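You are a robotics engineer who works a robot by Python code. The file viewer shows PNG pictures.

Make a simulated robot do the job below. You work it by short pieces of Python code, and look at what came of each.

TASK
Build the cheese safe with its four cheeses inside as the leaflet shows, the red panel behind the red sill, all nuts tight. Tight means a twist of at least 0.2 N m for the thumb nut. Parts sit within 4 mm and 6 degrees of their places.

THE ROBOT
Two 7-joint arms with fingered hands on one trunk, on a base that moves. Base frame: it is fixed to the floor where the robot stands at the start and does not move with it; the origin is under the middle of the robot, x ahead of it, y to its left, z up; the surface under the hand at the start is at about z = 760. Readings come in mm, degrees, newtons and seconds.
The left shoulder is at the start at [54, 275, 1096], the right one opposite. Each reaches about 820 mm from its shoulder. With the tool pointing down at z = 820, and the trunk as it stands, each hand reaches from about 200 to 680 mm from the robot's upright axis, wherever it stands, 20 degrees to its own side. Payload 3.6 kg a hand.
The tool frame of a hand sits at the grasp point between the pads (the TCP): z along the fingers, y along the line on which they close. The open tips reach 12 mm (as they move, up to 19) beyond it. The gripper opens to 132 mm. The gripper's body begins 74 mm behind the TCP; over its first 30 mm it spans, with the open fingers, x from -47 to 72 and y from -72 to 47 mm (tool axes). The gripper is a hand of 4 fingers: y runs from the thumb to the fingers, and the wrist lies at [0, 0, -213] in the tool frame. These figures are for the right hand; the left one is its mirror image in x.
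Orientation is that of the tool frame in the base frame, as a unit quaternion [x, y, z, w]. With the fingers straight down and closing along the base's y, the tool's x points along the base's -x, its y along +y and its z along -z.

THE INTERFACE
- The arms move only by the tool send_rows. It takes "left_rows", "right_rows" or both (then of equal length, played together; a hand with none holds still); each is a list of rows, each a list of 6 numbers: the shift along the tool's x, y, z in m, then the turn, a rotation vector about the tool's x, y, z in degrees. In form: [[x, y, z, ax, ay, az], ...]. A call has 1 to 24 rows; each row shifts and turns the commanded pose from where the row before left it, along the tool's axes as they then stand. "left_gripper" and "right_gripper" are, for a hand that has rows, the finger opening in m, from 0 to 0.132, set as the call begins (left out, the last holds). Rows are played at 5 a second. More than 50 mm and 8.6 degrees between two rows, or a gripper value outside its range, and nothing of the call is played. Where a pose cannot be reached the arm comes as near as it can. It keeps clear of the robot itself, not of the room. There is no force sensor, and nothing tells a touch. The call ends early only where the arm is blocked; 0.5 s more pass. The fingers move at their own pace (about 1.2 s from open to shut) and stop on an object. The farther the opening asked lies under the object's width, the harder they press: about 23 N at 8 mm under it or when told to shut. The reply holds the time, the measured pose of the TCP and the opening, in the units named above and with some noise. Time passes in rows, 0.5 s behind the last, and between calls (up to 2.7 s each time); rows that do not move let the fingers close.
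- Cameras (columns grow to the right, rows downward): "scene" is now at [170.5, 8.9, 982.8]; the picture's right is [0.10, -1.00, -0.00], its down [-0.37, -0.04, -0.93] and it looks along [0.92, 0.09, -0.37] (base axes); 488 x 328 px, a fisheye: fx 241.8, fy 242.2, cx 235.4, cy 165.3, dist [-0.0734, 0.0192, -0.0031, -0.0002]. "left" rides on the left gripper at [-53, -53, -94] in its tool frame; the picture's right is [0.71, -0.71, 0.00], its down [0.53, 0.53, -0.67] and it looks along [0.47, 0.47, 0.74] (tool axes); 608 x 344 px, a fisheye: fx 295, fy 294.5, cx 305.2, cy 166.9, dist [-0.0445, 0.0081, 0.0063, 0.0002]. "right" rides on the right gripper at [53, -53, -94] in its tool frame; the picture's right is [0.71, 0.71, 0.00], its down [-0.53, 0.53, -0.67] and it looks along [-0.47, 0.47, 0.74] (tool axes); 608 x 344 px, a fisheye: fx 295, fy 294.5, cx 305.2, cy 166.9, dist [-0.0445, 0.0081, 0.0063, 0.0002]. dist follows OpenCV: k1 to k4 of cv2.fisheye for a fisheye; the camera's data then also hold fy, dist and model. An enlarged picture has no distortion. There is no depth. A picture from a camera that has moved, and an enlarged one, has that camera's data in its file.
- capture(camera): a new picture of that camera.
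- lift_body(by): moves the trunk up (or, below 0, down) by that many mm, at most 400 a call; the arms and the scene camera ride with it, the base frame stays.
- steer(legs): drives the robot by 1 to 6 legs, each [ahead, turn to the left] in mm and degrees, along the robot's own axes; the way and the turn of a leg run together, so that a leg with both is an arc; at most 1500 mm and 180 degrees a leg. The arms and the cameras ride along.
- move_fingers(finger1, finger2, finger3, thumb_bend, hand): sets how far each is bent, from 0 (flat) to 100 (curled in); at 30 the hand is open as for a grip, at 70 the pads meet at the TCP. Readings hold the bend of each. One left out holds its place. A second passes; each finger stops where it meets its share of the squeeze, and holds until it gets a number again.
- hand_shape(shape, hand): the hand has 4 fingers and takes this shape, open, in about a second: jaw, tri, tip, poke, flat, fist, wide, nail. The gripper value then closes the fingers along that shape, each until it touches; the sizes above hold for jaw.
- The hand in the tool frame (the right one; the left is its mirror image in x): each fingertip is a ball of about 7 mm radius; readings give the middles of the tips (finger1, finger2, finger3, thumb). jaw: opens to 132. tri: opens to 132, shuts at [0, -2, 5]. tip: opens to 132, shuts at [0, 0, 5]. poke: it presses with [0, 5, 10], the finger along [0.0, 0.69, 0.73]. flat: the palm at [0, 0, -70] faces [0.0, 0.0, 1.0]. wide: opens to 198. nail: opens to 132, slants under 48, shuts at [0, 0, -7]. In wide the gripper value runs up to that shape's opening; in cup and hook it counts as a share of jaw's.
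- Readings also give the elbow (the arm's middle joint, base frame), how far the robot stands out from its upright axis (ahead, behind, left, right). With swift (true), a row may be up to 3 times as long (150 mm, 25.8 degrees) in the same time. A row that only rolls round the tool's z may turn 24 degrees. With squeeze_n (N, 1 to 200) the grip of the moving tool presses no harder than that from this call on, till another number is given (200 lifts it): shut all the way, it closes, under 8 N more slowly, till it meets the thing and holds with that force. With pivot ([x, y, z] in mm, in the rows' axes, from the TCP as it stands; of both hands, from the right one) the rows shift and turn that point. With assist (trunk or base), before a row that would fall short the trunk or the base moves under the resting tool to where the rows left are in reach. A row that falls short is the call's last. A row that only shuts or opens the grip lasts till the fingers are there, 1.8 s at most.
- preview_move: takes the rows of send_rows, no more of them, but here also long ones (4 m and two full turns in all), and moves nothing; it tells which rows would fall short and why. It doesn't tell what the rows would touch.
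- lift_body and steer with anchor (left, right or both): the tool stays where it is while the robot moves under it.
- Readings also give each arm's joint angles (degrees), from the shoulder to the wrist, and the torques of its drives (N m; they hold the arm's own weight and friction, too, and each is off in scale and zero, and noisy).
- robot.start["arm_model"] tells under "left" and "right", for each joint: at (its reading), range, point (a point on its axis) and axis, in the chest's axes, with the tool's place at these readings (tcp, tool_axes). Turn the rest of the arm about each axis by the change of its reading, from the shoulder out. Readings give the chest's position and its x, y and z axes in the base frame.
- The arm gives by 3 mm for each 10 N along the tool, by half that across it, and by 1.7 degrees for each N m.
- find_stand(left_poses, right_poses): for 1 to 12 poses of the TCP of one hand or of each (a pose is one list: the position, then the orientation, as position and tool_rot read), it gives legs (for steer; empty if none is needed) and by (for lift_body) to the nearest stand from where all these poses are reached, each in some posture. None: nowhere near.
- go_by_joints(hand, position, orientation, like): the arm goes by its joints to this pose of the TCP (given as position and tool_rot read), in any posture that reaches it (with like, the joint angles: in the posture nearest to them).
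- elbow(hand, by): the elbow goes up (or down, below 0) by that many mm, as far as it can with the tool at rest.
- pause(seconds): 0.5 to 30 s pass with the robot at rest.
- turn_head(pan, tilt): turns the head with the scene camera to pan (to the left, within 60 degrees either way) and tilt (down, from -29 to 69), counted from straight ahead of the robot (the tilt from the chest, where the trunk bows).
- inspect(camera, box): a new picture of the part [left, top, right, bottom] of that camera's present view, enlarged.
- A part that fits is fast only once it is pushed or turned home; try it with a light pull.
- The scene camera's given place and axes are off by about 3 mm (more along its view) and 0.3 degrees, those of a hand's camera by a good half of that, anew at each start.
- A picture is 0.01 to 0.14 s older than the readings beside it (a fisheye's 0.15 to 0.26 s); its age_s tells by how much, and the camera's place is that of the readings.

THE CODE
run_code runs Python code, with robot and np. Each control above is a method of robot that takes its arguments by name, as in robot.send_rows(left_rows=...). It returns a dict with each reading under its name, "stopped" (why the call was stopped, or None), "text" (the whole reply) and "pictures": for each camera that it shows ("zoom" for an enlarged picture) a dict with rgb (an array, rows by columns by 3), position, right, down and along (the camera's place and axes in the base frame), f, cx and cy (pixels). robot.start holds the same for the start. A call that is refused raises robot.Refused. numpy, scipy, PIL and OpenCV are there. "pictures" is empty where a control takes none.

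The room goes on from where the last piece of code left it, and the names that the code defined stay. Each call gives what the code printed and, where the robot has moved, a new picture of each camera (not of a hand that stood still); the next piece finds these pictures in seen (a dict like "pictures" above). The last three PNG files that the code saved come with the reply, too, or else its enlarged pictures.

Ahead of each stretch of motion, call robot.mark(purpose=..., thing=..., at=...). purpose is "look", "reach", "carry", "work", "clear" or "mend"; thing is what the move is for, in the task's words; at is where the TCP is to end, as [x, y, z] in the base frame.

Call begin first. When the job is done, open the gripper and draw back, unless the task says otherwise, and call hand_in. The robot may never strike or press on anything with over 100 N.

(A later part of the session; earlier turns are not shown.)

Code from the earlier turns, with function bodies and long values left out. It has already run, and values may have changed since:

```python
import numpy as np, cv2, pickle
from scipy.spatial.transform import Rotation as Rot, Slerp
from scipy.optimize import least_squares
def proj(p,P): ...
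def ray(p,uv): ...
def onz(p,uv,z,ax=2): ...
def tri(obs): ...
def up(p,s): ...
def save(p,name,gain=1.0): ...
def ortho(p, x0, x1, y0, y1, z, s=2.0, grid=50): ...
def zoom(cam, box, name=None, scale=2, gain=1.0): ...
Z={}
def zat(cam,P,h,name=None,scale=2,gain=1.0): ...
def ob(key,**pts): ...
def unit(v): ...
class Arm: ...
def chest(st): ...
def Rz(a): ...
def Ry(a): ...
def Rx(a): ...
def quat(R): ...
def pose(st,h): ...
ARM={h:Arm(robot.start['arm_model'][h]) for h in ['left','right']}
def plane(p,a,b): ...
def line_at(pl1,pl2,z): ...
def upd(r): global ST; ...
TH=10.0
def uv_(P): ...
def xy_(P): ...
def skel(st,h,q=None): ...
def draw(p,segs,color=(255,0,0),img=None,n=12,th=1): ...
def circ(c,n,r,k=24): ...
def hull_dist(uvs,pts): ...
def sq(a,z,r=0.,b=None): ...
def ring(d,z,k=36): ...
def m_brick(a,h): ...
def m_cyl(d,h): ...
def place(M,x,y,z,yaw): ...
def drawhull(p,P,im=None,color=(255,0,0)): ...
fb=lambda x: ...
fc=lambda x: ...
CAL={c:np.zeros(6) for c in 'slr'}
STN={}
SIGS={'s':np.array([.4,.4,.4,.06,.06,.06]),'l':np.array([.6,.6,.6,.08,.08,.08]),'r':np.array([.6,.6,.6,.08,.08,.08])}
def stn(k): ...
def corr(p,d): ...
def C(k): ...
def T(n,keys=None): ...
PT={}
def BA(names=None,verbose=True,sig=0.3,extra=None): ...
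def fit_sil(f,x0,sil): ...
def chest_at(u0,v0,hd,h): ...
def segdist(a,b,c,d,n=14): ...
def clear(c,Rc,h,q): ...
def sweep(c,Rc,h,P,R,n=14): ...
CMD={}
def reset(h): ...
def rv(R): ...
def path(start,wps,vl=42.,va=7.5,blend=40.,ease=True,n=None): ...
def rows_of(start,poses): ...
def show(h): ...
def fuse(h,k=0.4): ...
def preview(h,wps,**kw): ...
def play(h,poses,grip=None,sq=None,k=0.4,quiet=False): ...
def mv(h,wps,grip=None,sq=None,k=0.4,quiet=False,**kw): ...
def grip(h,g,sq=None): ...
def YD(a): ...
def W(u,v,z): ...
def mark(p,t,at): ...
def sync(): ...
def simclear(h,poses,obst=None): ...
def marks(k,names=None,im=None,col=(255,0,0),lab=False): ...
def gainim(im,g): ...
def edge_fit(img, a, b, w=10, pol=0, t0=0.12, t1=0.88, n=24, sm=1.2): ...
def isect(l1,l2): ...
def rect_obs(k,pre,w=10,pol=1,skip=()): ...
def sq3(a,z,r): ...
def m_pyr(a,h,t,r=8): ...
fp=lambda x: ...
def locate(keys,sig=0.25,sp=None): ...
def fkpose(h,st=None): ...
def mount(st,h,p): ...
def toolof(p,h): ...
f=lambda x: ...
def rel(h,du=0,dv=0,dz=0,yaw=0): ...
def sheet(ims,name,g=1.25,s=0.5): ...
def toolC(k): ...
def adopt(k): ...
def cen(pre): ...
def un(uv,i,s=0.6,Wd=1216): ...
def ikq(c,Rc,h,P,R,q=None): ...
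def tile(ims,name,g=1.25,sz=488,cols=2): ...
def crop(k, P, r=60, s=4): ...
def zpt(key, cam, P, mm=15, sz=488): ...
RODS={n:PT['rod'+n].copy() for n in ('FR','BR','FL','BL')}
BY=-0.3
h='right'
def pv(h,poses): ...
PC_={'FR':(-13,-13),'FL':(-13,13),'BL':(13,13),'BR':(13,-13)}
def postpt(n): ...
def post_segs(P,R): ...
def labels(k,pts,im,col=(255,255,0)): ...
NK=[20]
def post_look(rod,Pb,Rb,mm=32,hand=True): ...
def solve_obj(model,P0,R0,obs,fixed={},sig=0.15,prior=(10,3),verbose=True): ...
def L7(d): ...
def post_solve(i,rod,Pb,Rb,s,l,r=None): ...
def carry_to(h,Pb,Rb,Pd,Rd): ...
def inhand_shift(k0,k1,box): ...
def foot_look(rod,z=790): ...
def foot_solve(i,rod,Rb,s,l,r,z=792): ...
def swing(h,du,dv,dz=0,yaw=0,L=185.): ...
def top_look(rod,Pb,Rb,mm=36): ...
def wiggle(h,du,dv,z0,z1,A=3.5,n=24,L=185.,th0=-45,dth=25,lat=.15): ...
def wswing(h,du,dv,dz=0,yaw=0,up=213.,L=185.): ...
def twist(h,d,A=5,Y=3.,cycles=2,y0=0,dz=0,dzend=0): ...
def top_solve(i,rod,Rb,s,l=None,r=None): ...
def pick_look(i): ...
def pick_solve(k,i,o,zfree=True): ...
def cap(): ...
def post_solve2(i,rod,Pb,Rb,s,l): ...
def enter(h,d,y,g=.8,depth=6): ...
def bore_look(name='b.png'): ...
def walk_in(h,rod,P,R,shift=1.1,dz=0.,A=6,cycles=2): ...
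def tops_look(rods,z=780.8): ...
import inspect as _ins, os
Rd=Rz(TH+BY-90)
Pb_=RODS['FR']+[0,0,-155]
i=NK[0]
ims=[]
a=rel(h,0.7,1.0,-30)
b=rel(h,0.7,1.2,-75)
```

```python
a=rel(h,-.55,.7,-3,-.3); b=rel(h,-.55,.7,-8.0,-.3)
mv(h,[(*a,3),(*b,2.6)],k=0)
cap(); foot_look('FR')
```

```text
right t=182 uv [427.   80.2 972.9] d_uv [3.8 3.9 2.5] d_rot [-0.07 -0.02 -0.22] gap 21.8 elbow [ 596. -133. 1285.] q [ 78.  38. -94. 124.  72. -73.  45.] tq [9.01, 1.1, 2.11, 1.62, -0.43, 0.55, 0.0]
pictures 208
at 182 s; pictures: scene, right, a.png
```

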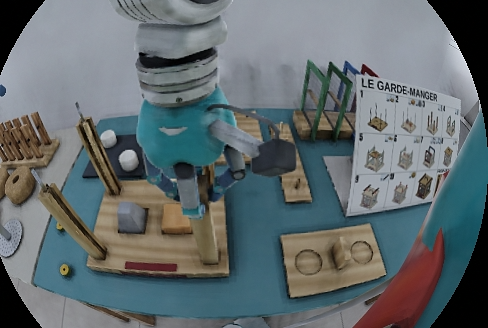

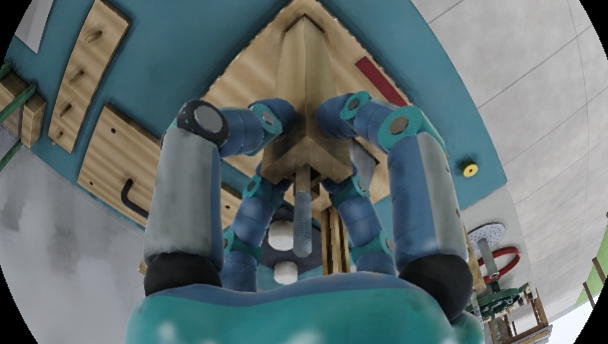

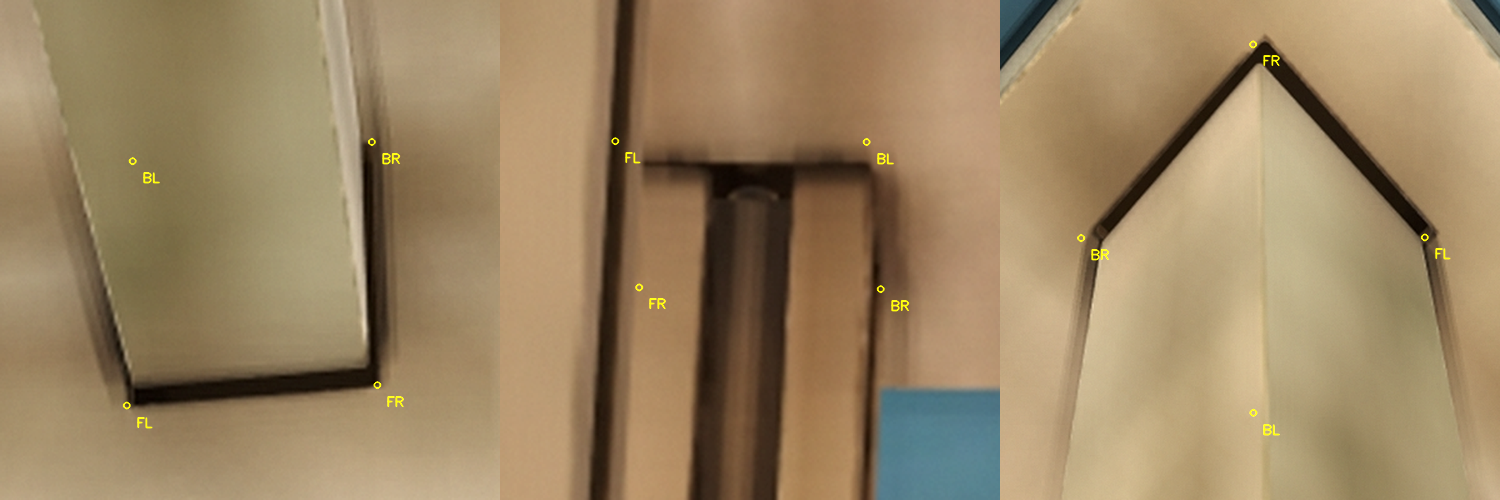

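```python
P,R=foot_solve(208,'FR',Rd,dict(bFR=(134,388),bBR=(368,368),sFL=(132,405),sFR=(379,386)),
 dict(bFL=(868,172),sBL=(869,163)),
 dict(bBR=(1262,64),bBL=(1102,243),bFR=(1423,238),sFR=(1266,38),sBR=(1095,232),sFL=(1437,233)),z=785.7)
```

```text
sd [0.11 0.11 0.24 0.3  0.29 0.28] off>0.35mm: [('r208', 'bBR', np.float64(0.4)), ('r208', 'bFR', np.float64(0.47))]
foot-socket [0.83 0.43 1.17] yaw 0.58
at 182 s; pictures: none, as the robot has not moved
```

```python
mark('work','seat the front-right post in its socket',CMD[h][0]+[0,0,-4])
walk_in(h,'FR',P,R,shift=1.0,dz=0.5,A=5,cycles=1)
```

```text
right t=183 uv [426.6  79.7 970.5] d_uv [4.3 3.9 0.6] d_rot [-0.29  0.12 -0.67] gap 21.7 elbow [ 596. -137. 1282.] q [ 78.  38. -94. 124.  72. -73.  46.] tq [9.3, 0.29, 3.09, 3.53, -0.09, 0.98, 0.01]
pictures 213
at 183 s; pictures: scene, a.png
```

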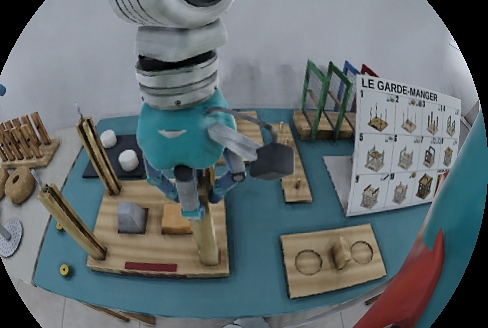

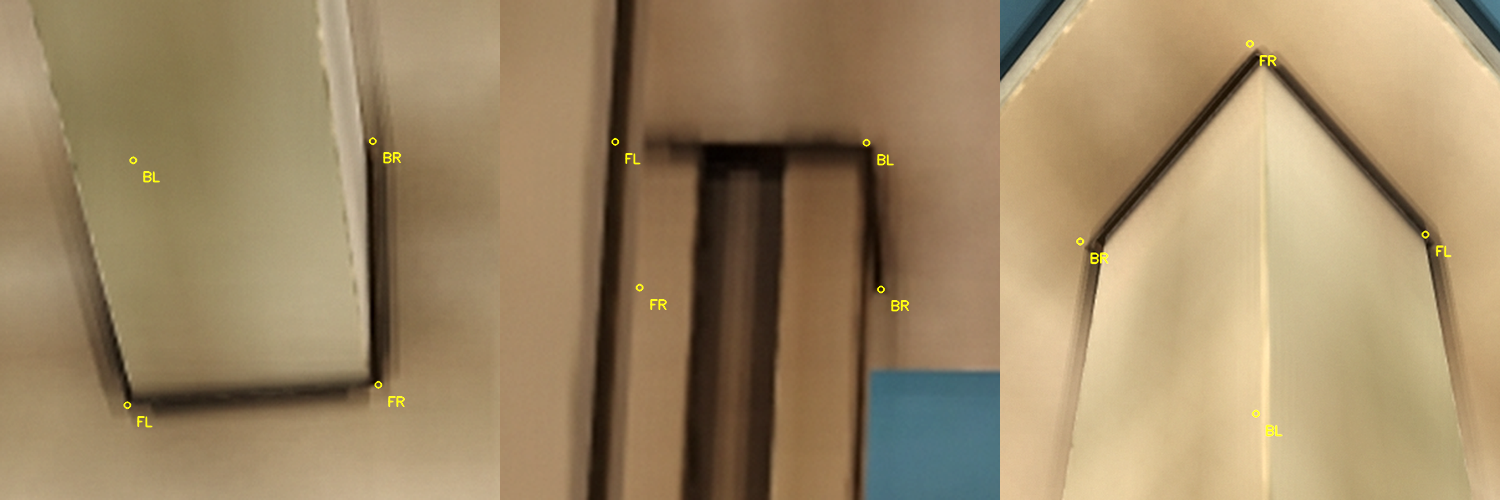

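```python
a=rel(h,0.3,0,-4.3)
mv(h,[(*a,2.2)],k=0)
cap(); foot_look('FR'); top_look('FR',np.r_[RODS['FR'][:2],780.8],Rd)
```

```text
right t=184 uv [426.8  79.7 968.5] d_uv [4.2 3.9 2.9] d_rot [-0.29  0.12 -0.67] gap 21.8 elbow [ 597. -134. 1278.] q [ 78.  37. -94. 123.  72. -73.  46.] tq [9.12, 0.74, 2.45, 2.67, -0.22, 0.76, 0.0]
pictures 218
pictures 223
at 184 s; pictures: scene, a.png, b.png
```

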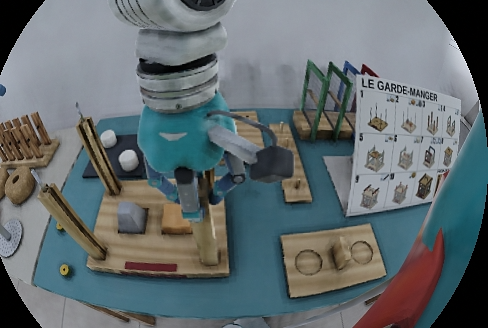

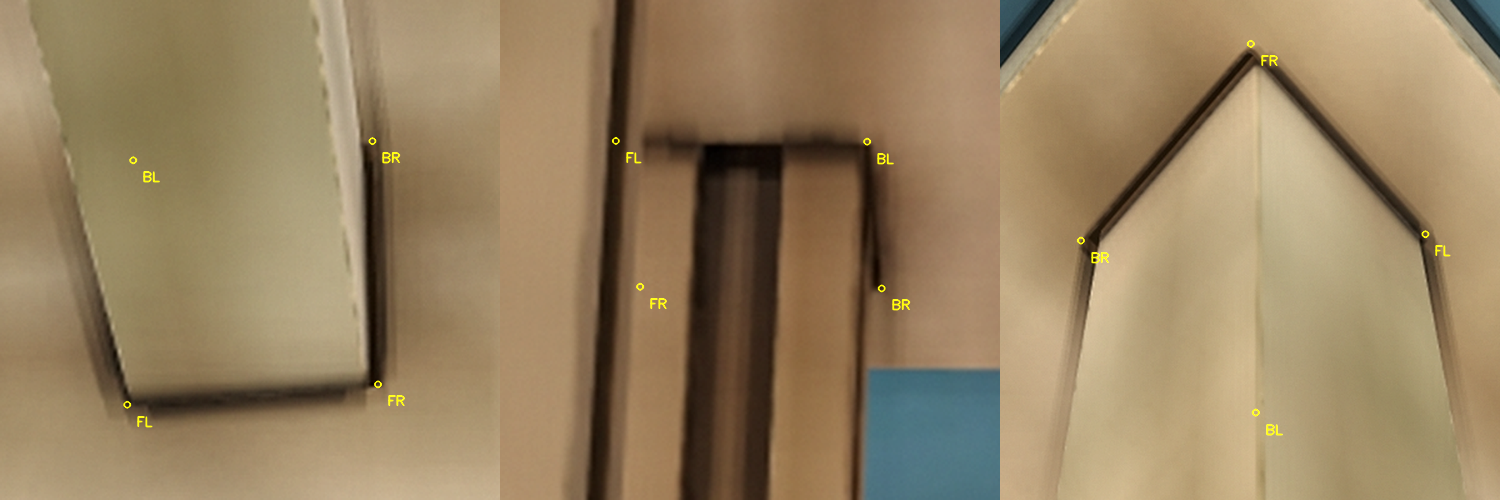

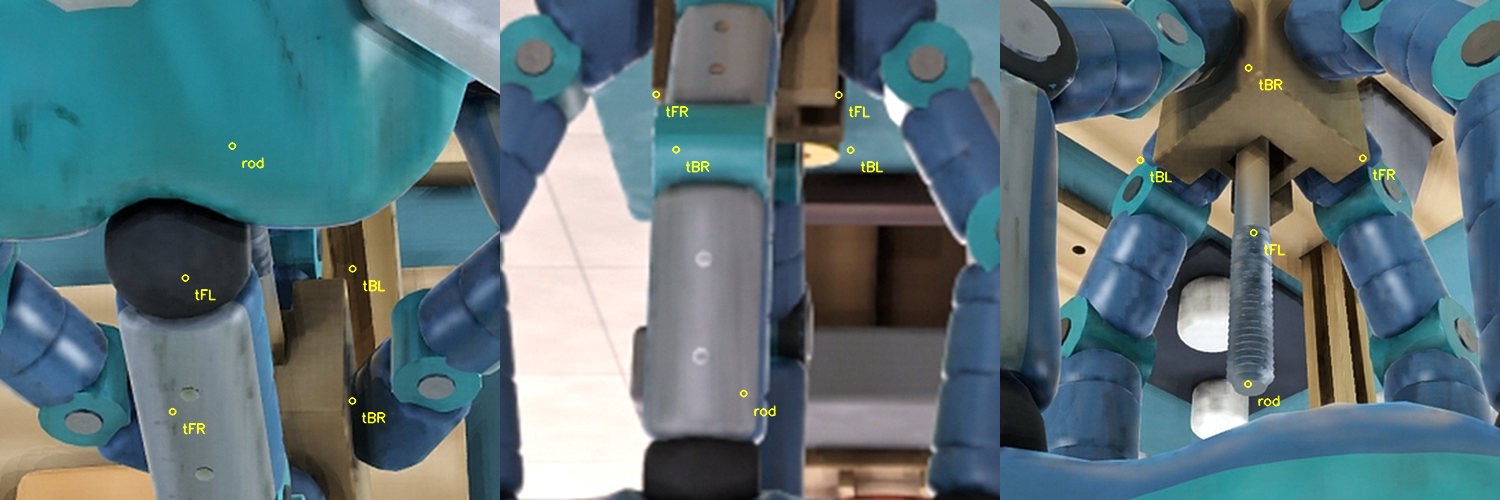

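```python
z=zoom('scene',[345,70,465,220],None,1); print(z['rgb'].shape); save(z,'a.png',1.2)
z=zoom('scene',[290,50,385,150],None,1); save(z,'b.png',1.5)
print([f for f in os.listdir('.') if f.endswith('.png')])
```

```text
(488, 488, 3)
['a.png', 'c.png', 'b.png']
at 184 s; pictures: a.png, b.png
```

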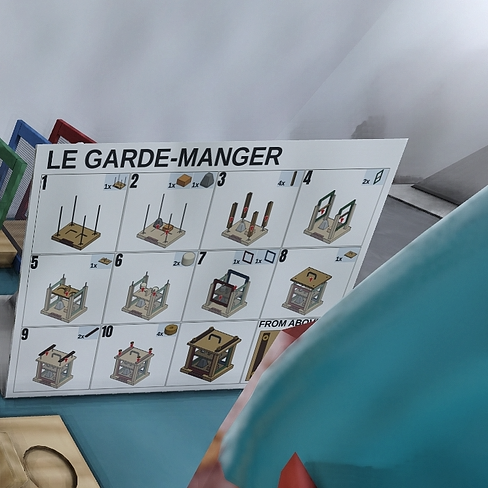

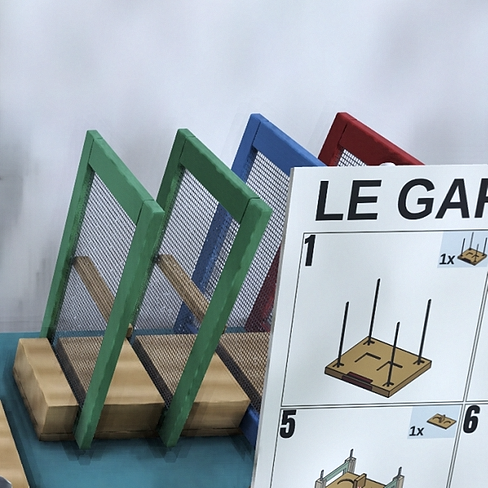

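```python
print(ARM['right'].rng.tolist())
print({k:uv_(v).round(1).tolist() for k,v in PT.items() if k[0] in 'gp' or 'red' in k or 'blue' in k})
P0,R0=CMD[h]
G1=W(812.7,-208,959.5); GY=-1.8
RG=YD(45+GY)
wps=[(P0+[0,0,100],R0,35),(G1+xy_([-70,50,100]),RG),(G1+[0,0,35],RG,30)]
print(preview(h,wps)); simclear(h,path(CMD[h],wps)[2:])
```

```text
[[-66.0, 170.0], [-23.0, 147.0], [-147.0, 147.0], [2.0, 144.0], [-164.0, 164.0], [-115.0, 115.0], [-172.0, 172.0]]
{'pR_BR': [540.6, 109.9, 785.5], 'pR_FR': [478.7, 110.2, 785.8], 'pR_FL': [479.0, 172.1, 785.6], 'pR_BL': [540.9, 171.7, 785.6], 'pL_BR': [541.3, 205.8, 785.6], 'pL_FR': [479.4, 206.0, 785.8], 'pL_FL': [479.7, 267.7, 785.8], 'pL_BL': [541.6, 267.6, 785.7], 'p1FR': [570.9, -125.6, 968.8], 'p1BR': [596.7, -127.2, 968.2], 'p1BL': [597.6, -101.5, 968.5], 'p2FR': [641.0, -129.1, 968.5], 'p2BR': [666.5, -130.4, 968.3], 'p2BL': [668.0, -104.9, 968.2], 'p3FR': [710.3, -132.4, 968.3], 'p3BR': [736.3, -133.9, 968.2], 'p3BL': [737.6, -108.1, 968.2], 'p4FR': [779.6, -135.5, 968.6], 'p4BR': [806.2, -137.2, 968.2], 'p4BL': [806.8, -111.3, 968.4], 'g1FR': [741.8, -210.2, 959.0], 'g1FL': [741.5, -202.1, 959.2], 'g1BL': [884.2, -206.8, 959.8], 'g1BR': [883.9, -213.8, 959.9], 'g2BL': [884.4, -277.8, 959.0], 'g2BR': [883.4, -284.0, 959.4]}
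every row is in reach
right fingertips at the last pose, as now bent (base frame): [[829.0, -74.0, 989.0], [828.0, -55.0, 991.0], [845.0, -52.0, 991.0], [851.0, -71.0, 990.0]]
min clearance 63, max ik err 0.0 last q [ 68.  75. -88.  68. 104. -67. -99.] elbow [ 576. -336. 1318.]
at 184 s; pictures: scene
```

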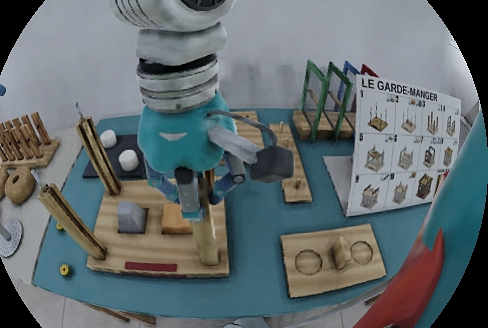

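```python
mark('clear','front-right post',P0+[0,0,100])
mv(h,[(P0+[0,0,2.5],R0)],grip=48,k=0,n=3)
mark('reach','first green side panel',G1+[0,0,-12])
CMD[h]=(CMD[h][0]+xy_([3.5,3,0]),CMD[h][1]); P0,R0=CMD[h]
wps=[(P0+[0,0,100],R0,35),(G1+xy_([-70,50,100]),RG),(G1+[0,0,35],RG,30)]
mv(h,wps,grip=46)
cap(); tops_look(['FL','BL','BR','FR'])
NK[0]+=1; kg=f'r{NK[0]}'; Z[kg]=zoom('right',[130,0,480,200],None,2); save(Z[kg],'a.png',1.3); print(kg,Z[kg]['rgb'].shape)
```

```text
right t=186 uv [427.1  79.7 968.3] d_uv [4.5 3.9 0.2] d_rot [-0.29  0.12 -0.67] gap 48.9 elbow [ 597. -134. 1278.] q [ 78.  37. -94. 123.  72. -73.  46.] tq [10.28, 1.96, 2.86, 2.4, -0.15, -0.01, -0.03]
right t=190 uv [ 809.8 -209.3  992.9] d_uv [-2.9 -1.3 -1.6] d_rot [ 0.01  0.36 -0.48] gap 46.6 elbow [ 573. -337. 1311.] q [ 66.  76. -86.  69. 102. -67. -98.] tq [10.09, 5.42, 2.66, -0.27, -0.28, 0.06, 0.02]
pictures 228
r234 (1216, 1216, 3)
at 190 s; pictures: scene, right, b.png, a.png
```

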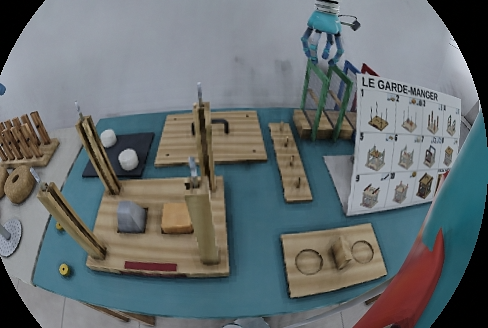

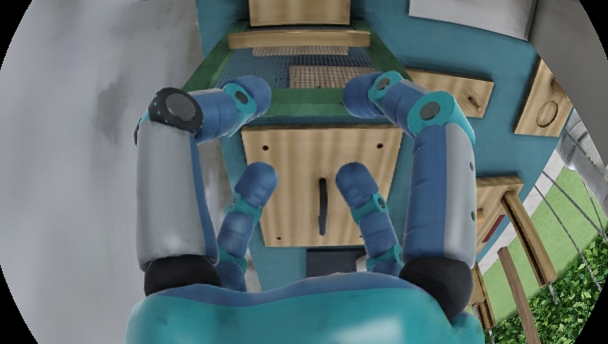

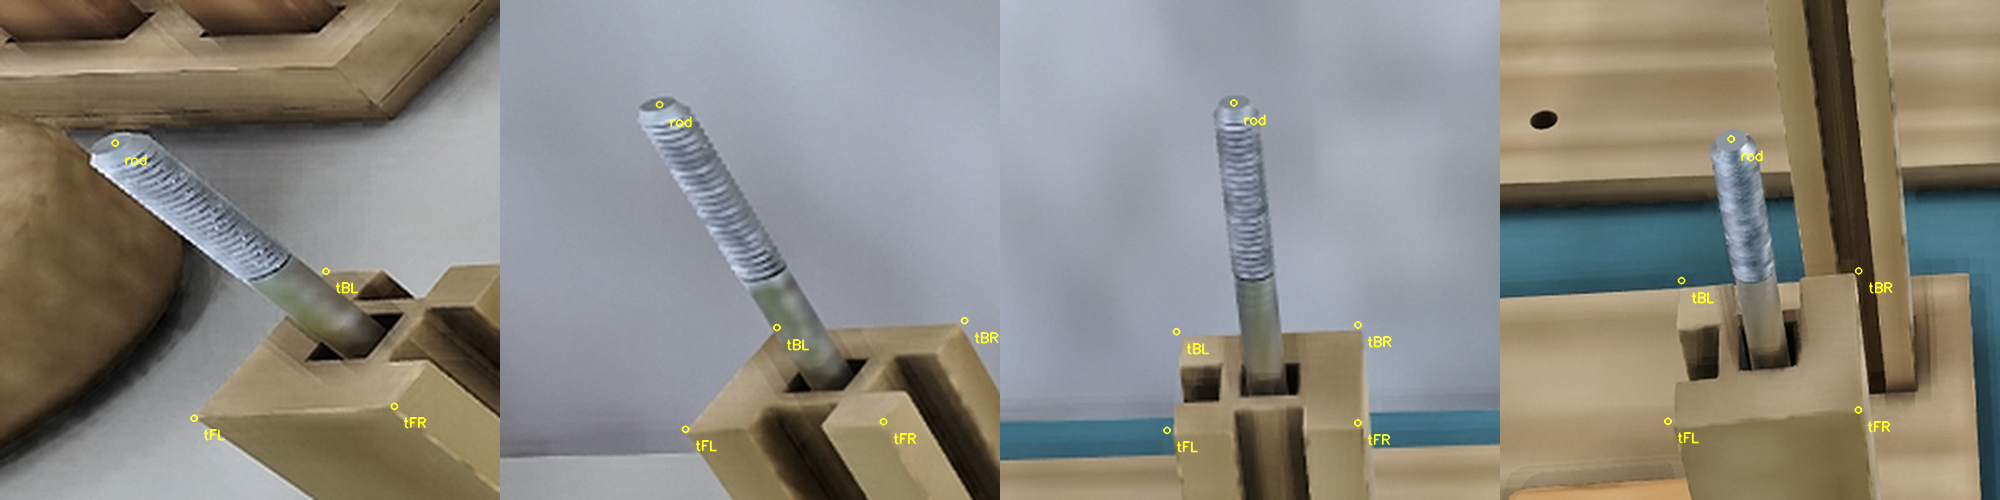

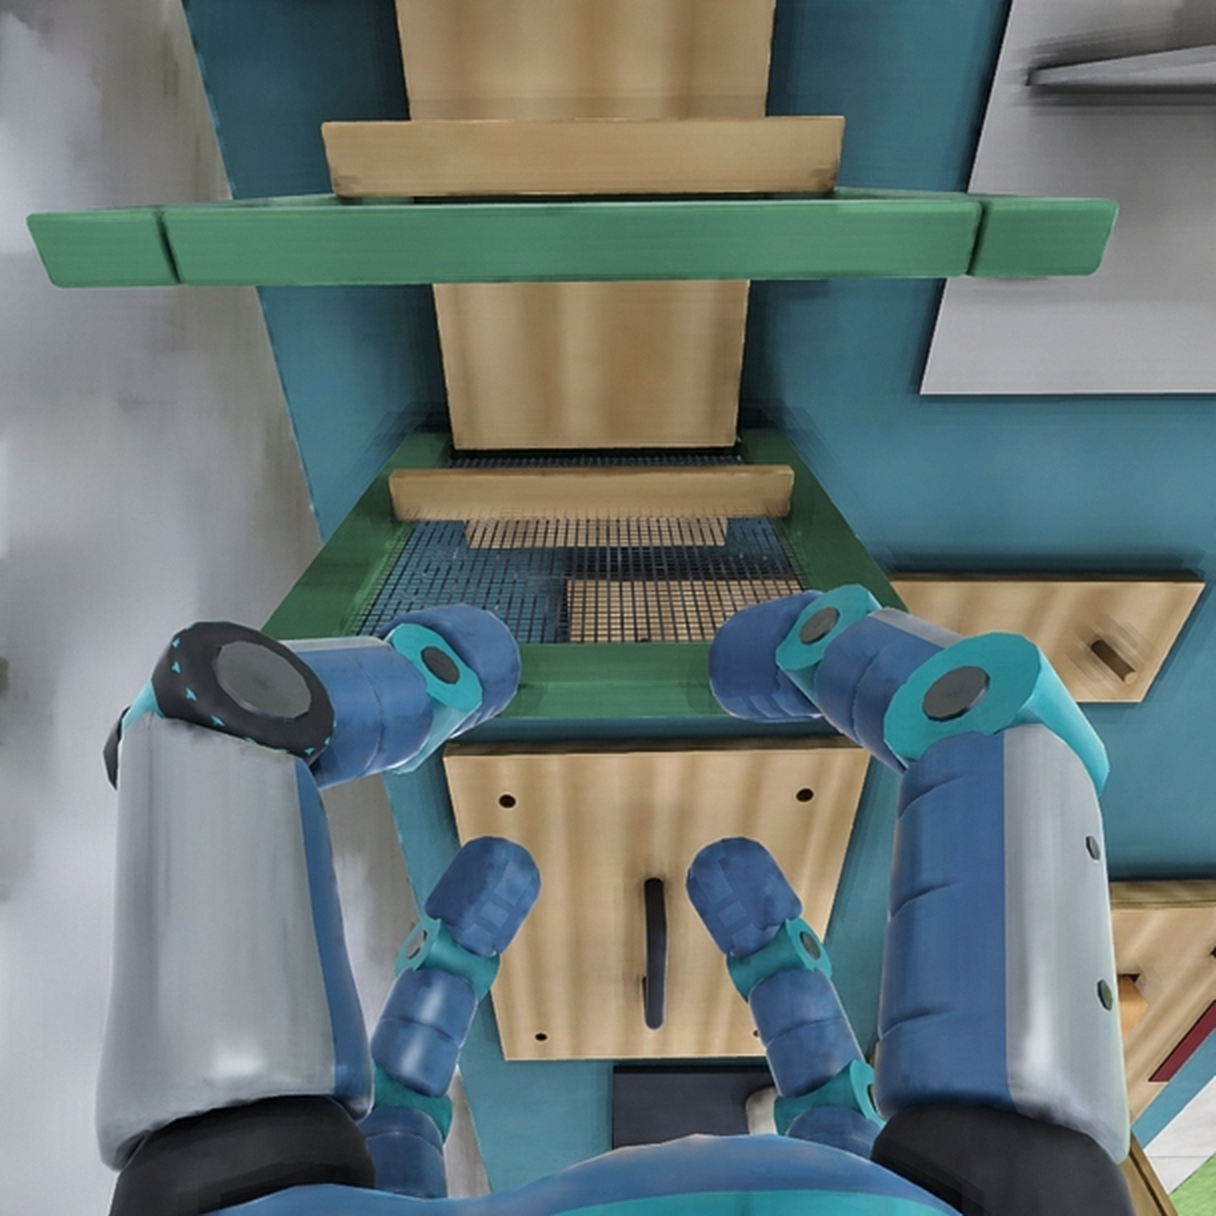

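```python
ks=[]
for P_ in (W(742,-206,959),W(884,-210,959),W(742,-206,765),W(742,-276,765)):
    NK[0]+=1; ks.append(zpt(f's{NK[0]}','scene',P_,25,500))
tile([Z[k]['rgb'] for k in ks],'a.png',1.4,500,4); print(ks)
p=C('r234')
for n,uv,z in (('g2 b-',(26,214),959.5),('g2 b+',(53,288),959.5),('g2 f-',(1119,200),959.5),('g2 f+',(1098,275),959.5),('g1 bot b',(411,433),765),('g1 bot f',(783,430),765),('g1 top -',(610,683),959.5),('g1 top +',(610,718),959.5)):
    print(n,uv_(onz(p,uv,z)).round(1))
print(uv_(p['position']))
```

```text
['s235', 's236', 's237', 's238']
g2 b- [ 882.5 -282.9  959.5]
g2 b+ [ 883.1 -275.3  959.5]
g2 f- [ 741.8 -278.5  959.5]
g2 f+ [ 741.5 -270.8  959.5]
g1 bot b [ 885.3 -213.3  765. ]
g1 bot f [ 742.6 -208.3  765. ]
g1 top - [ 809.9 -211.9  959.5]
g1 top + [ 810.2 -204.2  959.5]
[ 807.66 -283.45 1086.75]
at 190 s; pictures: a.png
```

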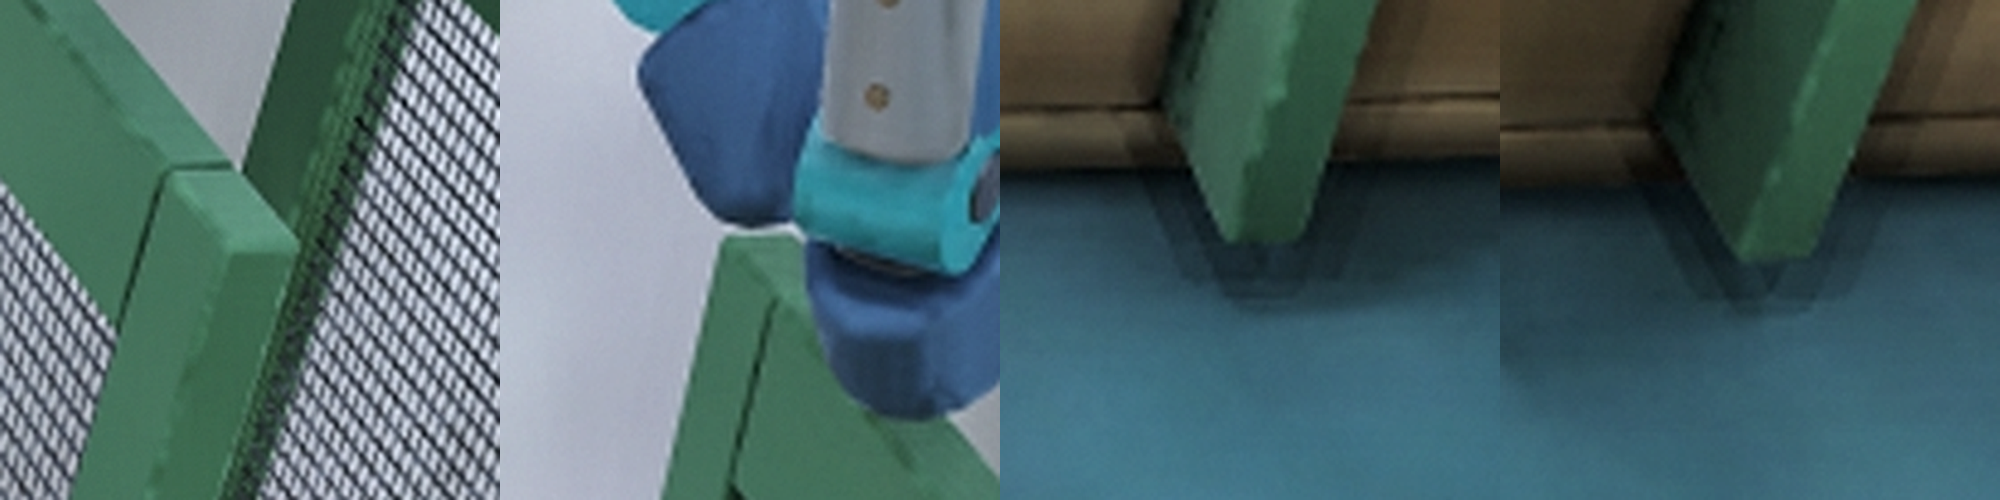

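```python
PD={'g':[143.,8.,194.],'r':[203.,8.,194.]}
def panel_model(kind):
    def f(n):
        L,t,H=PD[kind]
        return np.array([{'F':-L/2,'B':L/2,'M':0}[n[1]],{'R':-t/2,'L':t/2,'M':0}[n[2]],0. if n[0]=='b' else H])
    return f
gpt=panel_model('g')
o1={'s235':dict(tFL=(228,255),tFR=(298,249)),'s236':dict(tBL=(222,237)),'s237':dict(bFL=(230,243),bFR=(305,241)),'r234':dict(bBR=(411,433),bFR=(783,430))}
o2={'s238':dict(bFL=(243,262),bFR=(312,258)),'r234':dict(tBR=(26,214),tBL=(53,288),tFR=(1119,200),tFL=(1098,275))}
def res(x):
    PD['g']=[x[0],8.,x[1]]; out=[]
    for j,(o,c) in enumerate(((o1,W(812.7,-208,0)),(o2,W(812,-277,0)))):
        y=x[3+4*j:7+4*j]; P=c+xy_([y[0],y[1],x[2]]); R=Rz(TH+y[2])@Rx(y[3])
        for k,oo in o.items():
            p=corr(Z[k],CAL[k[0]]+(x[11:17] if k[0]=='r' else x[17:23]))
            for n,uv in oo.items(): out.append(np.cross(P+R@gpt(n)-p['position'],ray(p,uv))/.3)
        if j==0:
            p=corr(Z['r234'],CAL['r']+x[11:17])
            for uv,s in (((610,683),-4),((610,718),4)):
                X=onz(p,uv,x[2]+x[1]); out.append([((X-P)@R)[1]/.3-s/.3])
    out.append(x[11:17]/SIGS['r']); out.append(x[17:23]/SIGS['s'])
    return np.concatenate(out)
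f=least_squares(res,np.r_[143,194,766,0,0,-1.8,0,0,0,-1.8,0,np.zeros(12)]); x=f.x; res(x)
print(x[:11],x[11:],np.sqrt(np.diag(np.linalg.inv(f.jac.T@f.jac)))[:11],np.abs(f.fun).max())
STN[stn('r234')]=x[11:17]
Pg1=W(812.7+x[3],-208+x[4],x[2]); Rg1=Rz(TH+x[5])@Rx(x[6]); Pg2=W(812+x[7],-277+x[8],x[2]); Rg2=Rz(TH+x[9])@Rx(x[10])
p=C('r234')
def onplane(p,uv,P,n): d=ray(p,uv); o=np.array(p['position']); return o+d*((P-o)@n)/(d@n)
print('bar inner edge',(onplane(p,(610,643),Pg1-Rg1[:,1]*4,Rg1[:,1])-Pg1)@Rg1)
print('ledge root',[(onplane(p,uv,Pg1-Rg1[:,1]*4,Rg1[:,1])-Pg1)@Rg1 for uv in ((397,520),(790,516))])
zl=((onplane(p,(397,520),Pg1-Rg1[:,1]*4,Rg1[:,1])))[2]
print('ledge outer',[(onz(p,uv,zl)-Pg1)@Rg1 for uv in ((388,472),(795,466))],[(onz(p,uv,zl)-Pg2)@Rg2 for uv in ((321,123),(845,116),(333,196),(836,190))])
```

```text
[143.69 193.44 764.67   1.11  -0.56  -1.77  -0.04  -0.21  -1.82  -1.75  -0.15] [ 0.46 -0.39 -1.54  0.1  -0.   -0.06 -0.26  0.07  0.18 -0.06 -0.08  0.  ] [0.48 0.44 0.97 0.93 0.75 0.13 0.09 0.87 0.86 0.15 0.16] 1.7064245167488963
bar inner edge [ -4.33  -4.   176.81]
ledge root [array([56.44, -4.  , 98.93]), array([-56.18,  -4.  ,  99.19])]
ledge outer [array([ 56.41, -16.75,  98.93]), array([-55.62, -17.11,  98.93])] [array([ 56.4 , -15.9 ,  98.89]), array([-55.77, -15.89,  98.89]), array([56.83, -4.1 , 98.93]), array([-56.12,  -4.  ,  98.93])]
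at 190 s; pictures: none, as the robot has not moved
```

```python
PD['g']=[143.8,8.,193.6]
adopt('r234')
top=Pg1+Rg1@[0,0,193.6]; RG=YD(45-1.77)
mv(h,[(top+[0,0,12],RG,14),(top+[0,0,-6],RG,12)],k=0)
cap()
NK[0]+=1; kg=f'r{NK[0]}'; Z[kg]=zoom('right',[130,0,480,200],None,2)
def plab(k,P,R,m,names=None): return labels(k,{n:P+R@m(n) for n in (names or [a+b+c for a in 'tb' for b in 'FB' for c in 'RL'])},Z[k]['rgb'].copy())
save(plab(kg,Pg1,Rg1,gpt,['bFR','bBR','tMR','tML','tFR','tBR']),'a.png',1.3); print(kg)
```

```text
adopt [-3.19 -0.42 -0.61] [-0.18 -0.01 -0.32]
right t=191 uv [ 814.9 -208.8  952.8] d_uv [ 1.1 -0.3  0.5] d_rot [-0.18  0.19 -0.15] gap 46.6 elbow [ 579. -325. 1292.] q [  64.   71.  -89.   64.  104.  -63. -101.] tq [10.41, 5.88, 2.38, -0.57, -0.28, 0.02, 0.03]
r239
at 191 s; pictures: scene, right, a.png
```

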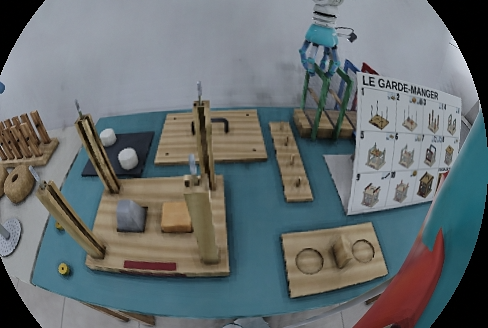

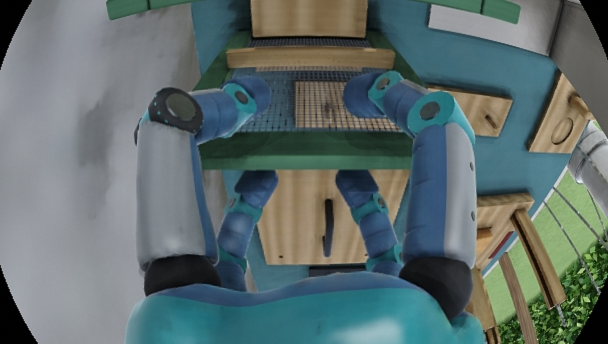

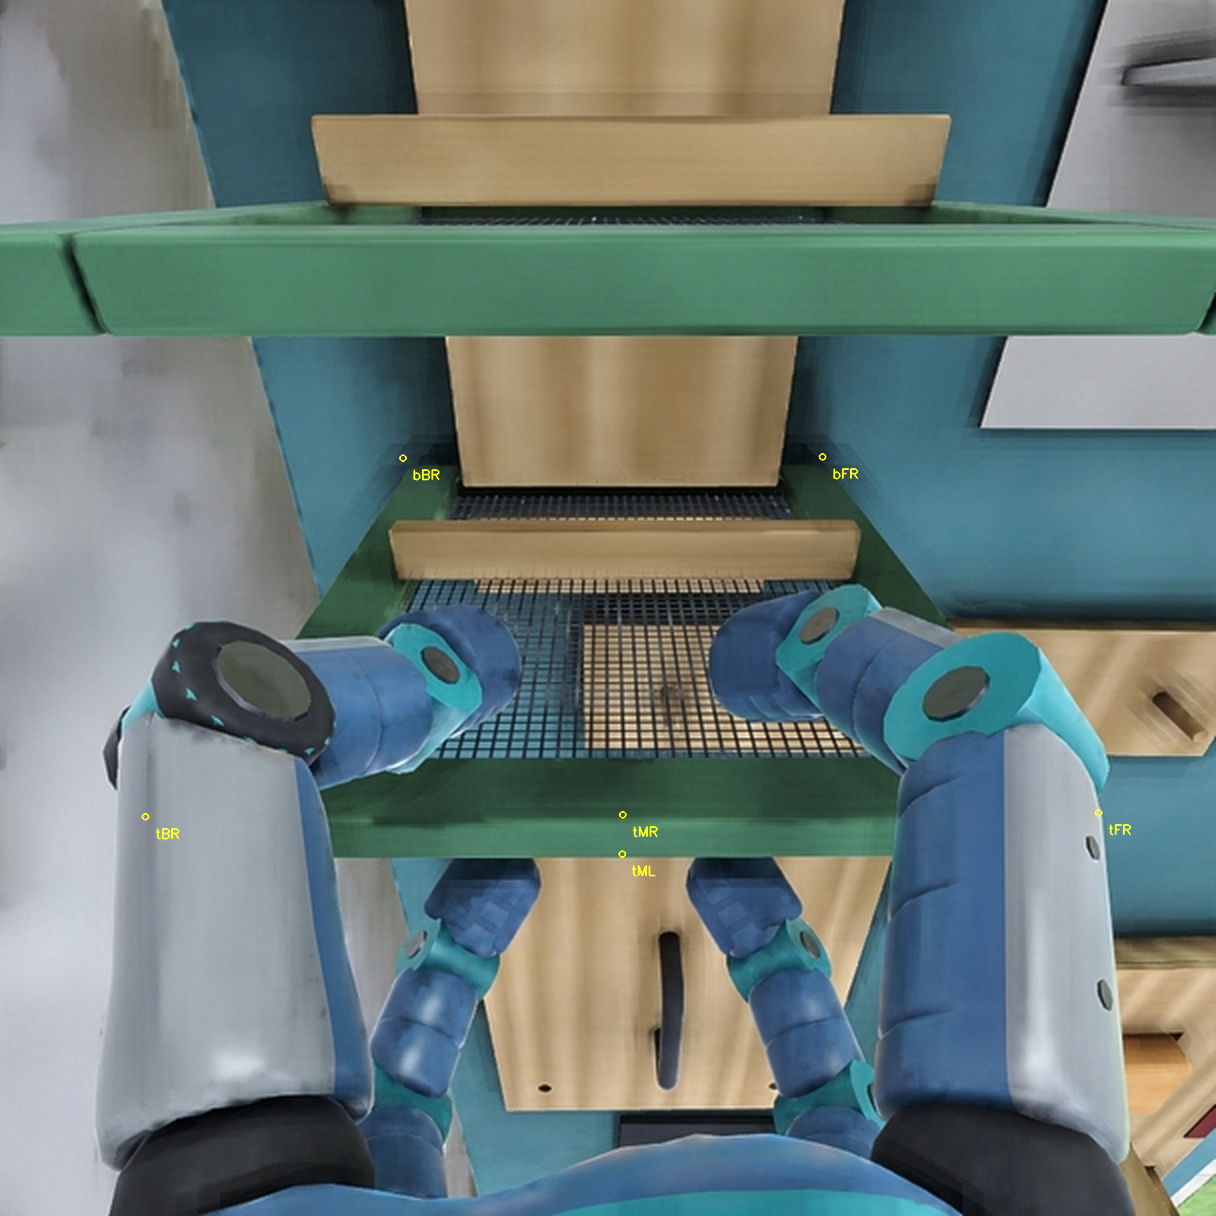

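```python
grip(h,0,20)
cap()
NK[0]+=1; kg=f'r{NK[0]}'; Z[kg]=zoom('right',[130,0,480,200],None,2)
save(plab(kg,Pg1,Rg1,gpt,['bFR','bBR','tMR','tML','tFR','tBR']),'a.png',1.3); print(kg)
```

```text
right t=193 uv [ 815.  -208.9  952.8] d_uv [ 1.2 -0.5  0.5] d_rot [-0.18  0.19 -0.15] gap 11.1 elbow [ 579. -325. 1292.] q [  64.   71.  -89.   64.  104.  -63. -101.] tq [10.1, 5.19, 2.42, -1.31, -0.24, 0.06, -0.03]
  tips [[11.1, 0.2, 5.2], [0.0, 11.5, 4.4], [-12.8, 0.1, 4.8], [-0.2, -11.0, 4.8]] bend [67.0, 67.0, 67.0, 67.0]
r240
at 193 s; pictures: scene, right, a.png
```

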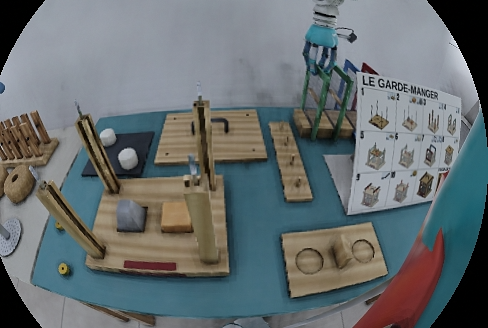

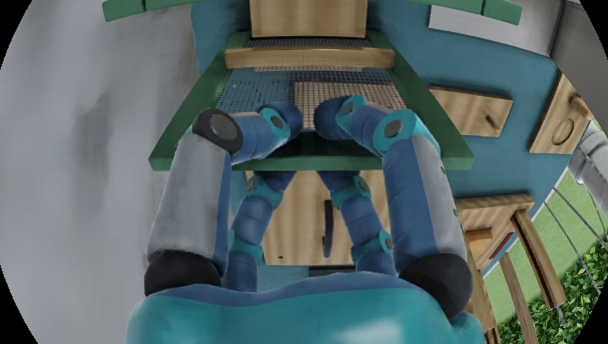

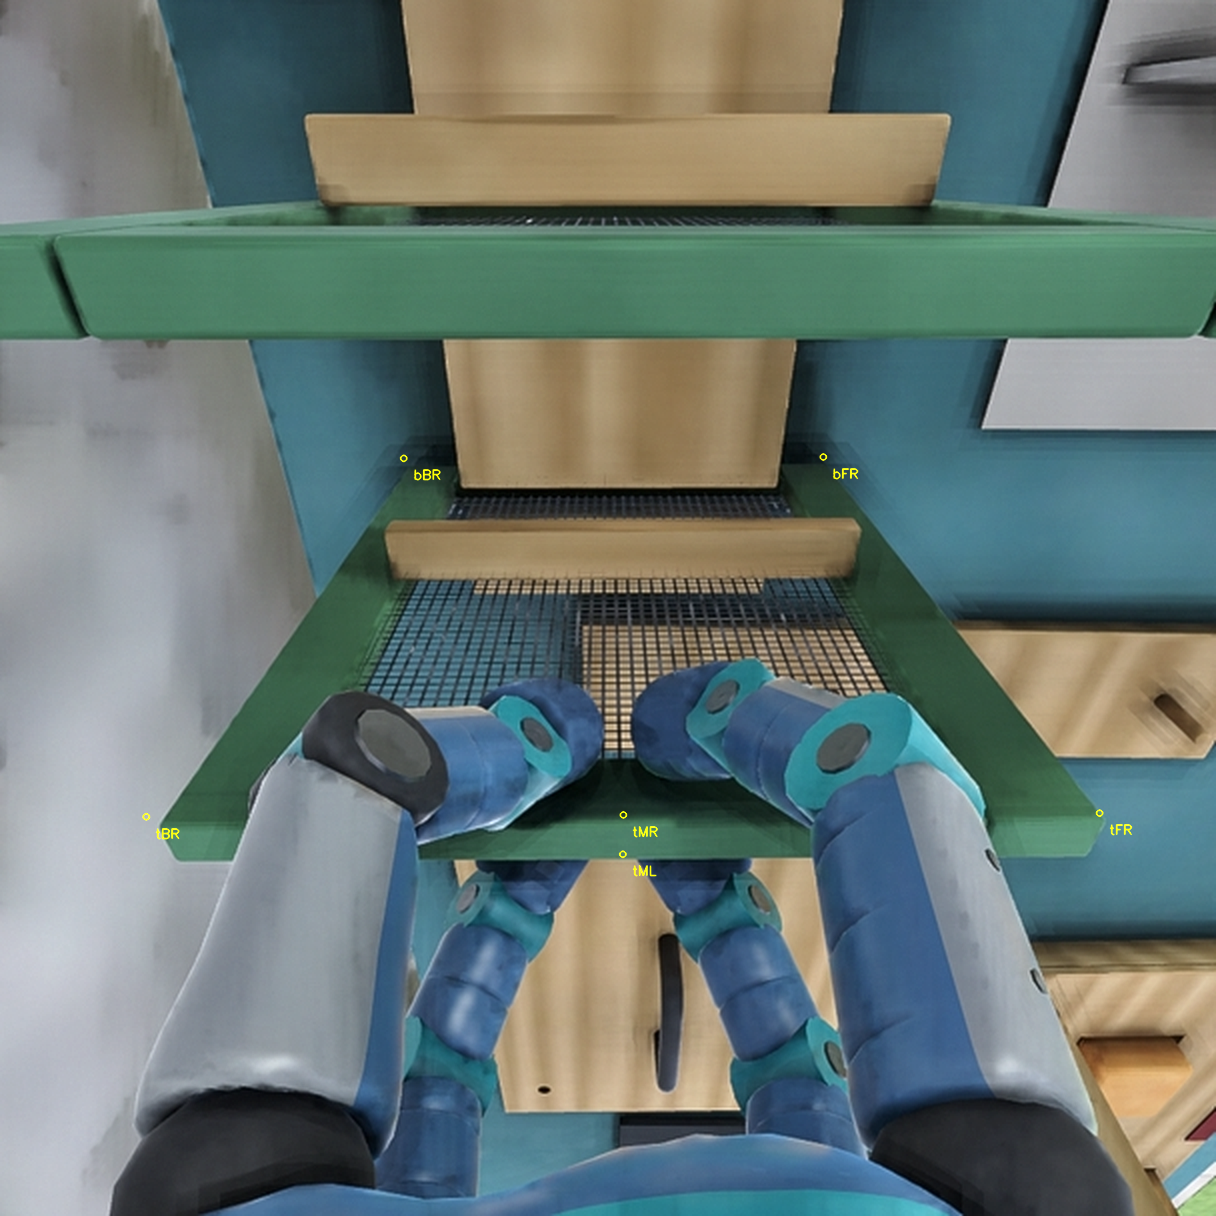

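```python
def inhand(k,model,P0,R0,o,prior=(5,1.5)):
    """pose of the held thing in the tool frame, from one hand picture"""
    p=corr(Z[k],CAL[k[0]]); hh={'l':'left','r':'right'}[k[0]]
    def un(x): return P0+x[:3],Rot.from_rotvec(np.radians(x[3:6])).as_matrix()@R0
    def res(x):
        P,R=un(x); return np.r_[np.concatenate([(proj(p,P+R@model(n))[0]-uv)/1.5 for n,uv in o.items()]),x[:3]/prior[0],x[3:]/prior[1]]
    f=least_squares(res,np.zeros(6)); P,R=un(f.x); print('res',(f.fun[:-6]*1.5).round(1),'shift',uv_(f.x[:3]),'rot',uv_(f.x[3:]))
    Pt,Rt=toolof(Z[k],hh); return Rt.T@(P-Pt),Rt.T@R
def tool_for(Ph,Rh,Pd,Rd): Rt=Rd@Rh.T; return Pd-Rt@Ph,Rt
Ph,Rh=inhand('r240',gpt,Pg1,Rg1,dict(tBR=(158,824),tBL=(174,861),tFR=(1106,820),tFL=(1089,856),bBR=(404,468),bFR=(824,465)))
print(Ph,Rh)
def gap_c(a,b,z): return np.r_[(RODS[a][:2]+RODS[b][:2])/2,z]
Rd=Rz(TH+BY); Pd=gap_c('FL','BL',1032)
Pe,Re=tool_for(Ph,Rh,Pd,Rd); print(uv_(Pe),uv_(rv(Re@YD(45).T)))
fuse(h,.6); P0,R0=CMD[h]
wps=[(P0+[0,0,12],R0,8),(P0+[0,0,70],R0,22),(W(740,-130,1245),Re),(Pe+xy_([15,-30,22]),Re),(Pe,Re,15)]
print(preview(h,wps)); simclear(h,path(CMD[h],wps))
```

```text
res [-2.1 -0.7  2.1  1.7  2.4 -2.  -2.7  1.3  1.7 -1.4 -1.   0.8] shift [-0.48  2.71  0.62] rot [ 0.57 -0.36 -0.16]
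[ -1.37   2.32 186.67] [[-0.71 -0.71  0.01]
 [-0.71  0.71 -0.  ]
 [-0.01 -0.01 -1.  ]]
[ 513.08  298.07 1218.67] [-0.64  0.48 -0.26]
every row is in reach
right fingertips at the last pose, as now bent (base frame): [[447.0, 371.0, 1216.0], [444.0, 387.0, 1216.0], [461.0, 391.0, 1215.0], [462.0, 374.0, 1216.0]]
min clearance 241, max ik err 0.0 last q [110.  15. -81.  57. 111. -92. -41.] elbow [ 507.   12. 1416.]
at 193 s; pictures: scene
```

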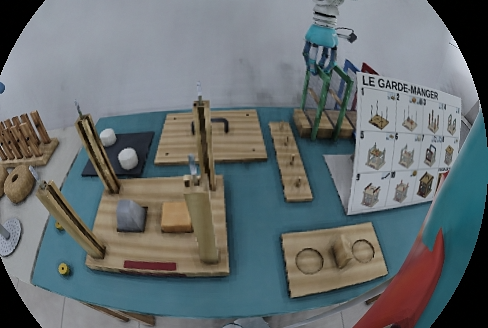

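```python
mark('carry','green side panel into the left grooves',W(510.8,298.6,973))
mv(h,wps,k=0)
cap()
def panel_look(ra,rb,P,R,m,mm=24,side=None):
    NK[0]+=1; i=NK[0]; ims=[]; ks=[]
    for c,cam in (('s','scene'),('l','left'),('r','right')):
        for j,rod in enumerate((ra,rb)):
            e='F' if (RODS[rod]-P)@R[:,0]<0 else 'B'
            corner=P+R@m('b'+e+'M'); tp=np.r_[RODS[rod][:2],980.8]; ctr=(corner+tp)/2
            k=zpt(f'{c}{i}{"ab"[j]}',cam,ctr,max(mm,np.linalg.norm(corner-tp)*.62+6),500)
            lab={'b'+e+s:P+R@m('b'+e+s) for s in 'RL'}; lab['rod']=RODS[rod]
            ims.append(labels(k,lab,Z[k]['rgb'].copy()))
    tile([ims[x] for x in (0,2,4,1,3,5)],'a.png',1.35,500,3); print('pictures',i); return i
i=panel_look('FL','BL',Pd,Rd,gpt)
```

```text
right t=200 uv [ 513.1  296.9 1221.6] d_uv [-0.  -1.1  2.9] d_rot [0.33 0.14 0.28] gap 12.2 elbow [ 513.    9. 1421.] q [110.  16. -81.  58. 111. -92. -40.] tq [12.34, 4.69, 2.64, -1.21, -0.27, 0.03, 0.03]
pictures 241
at 200 s; pictures: scene, right, a.png
```

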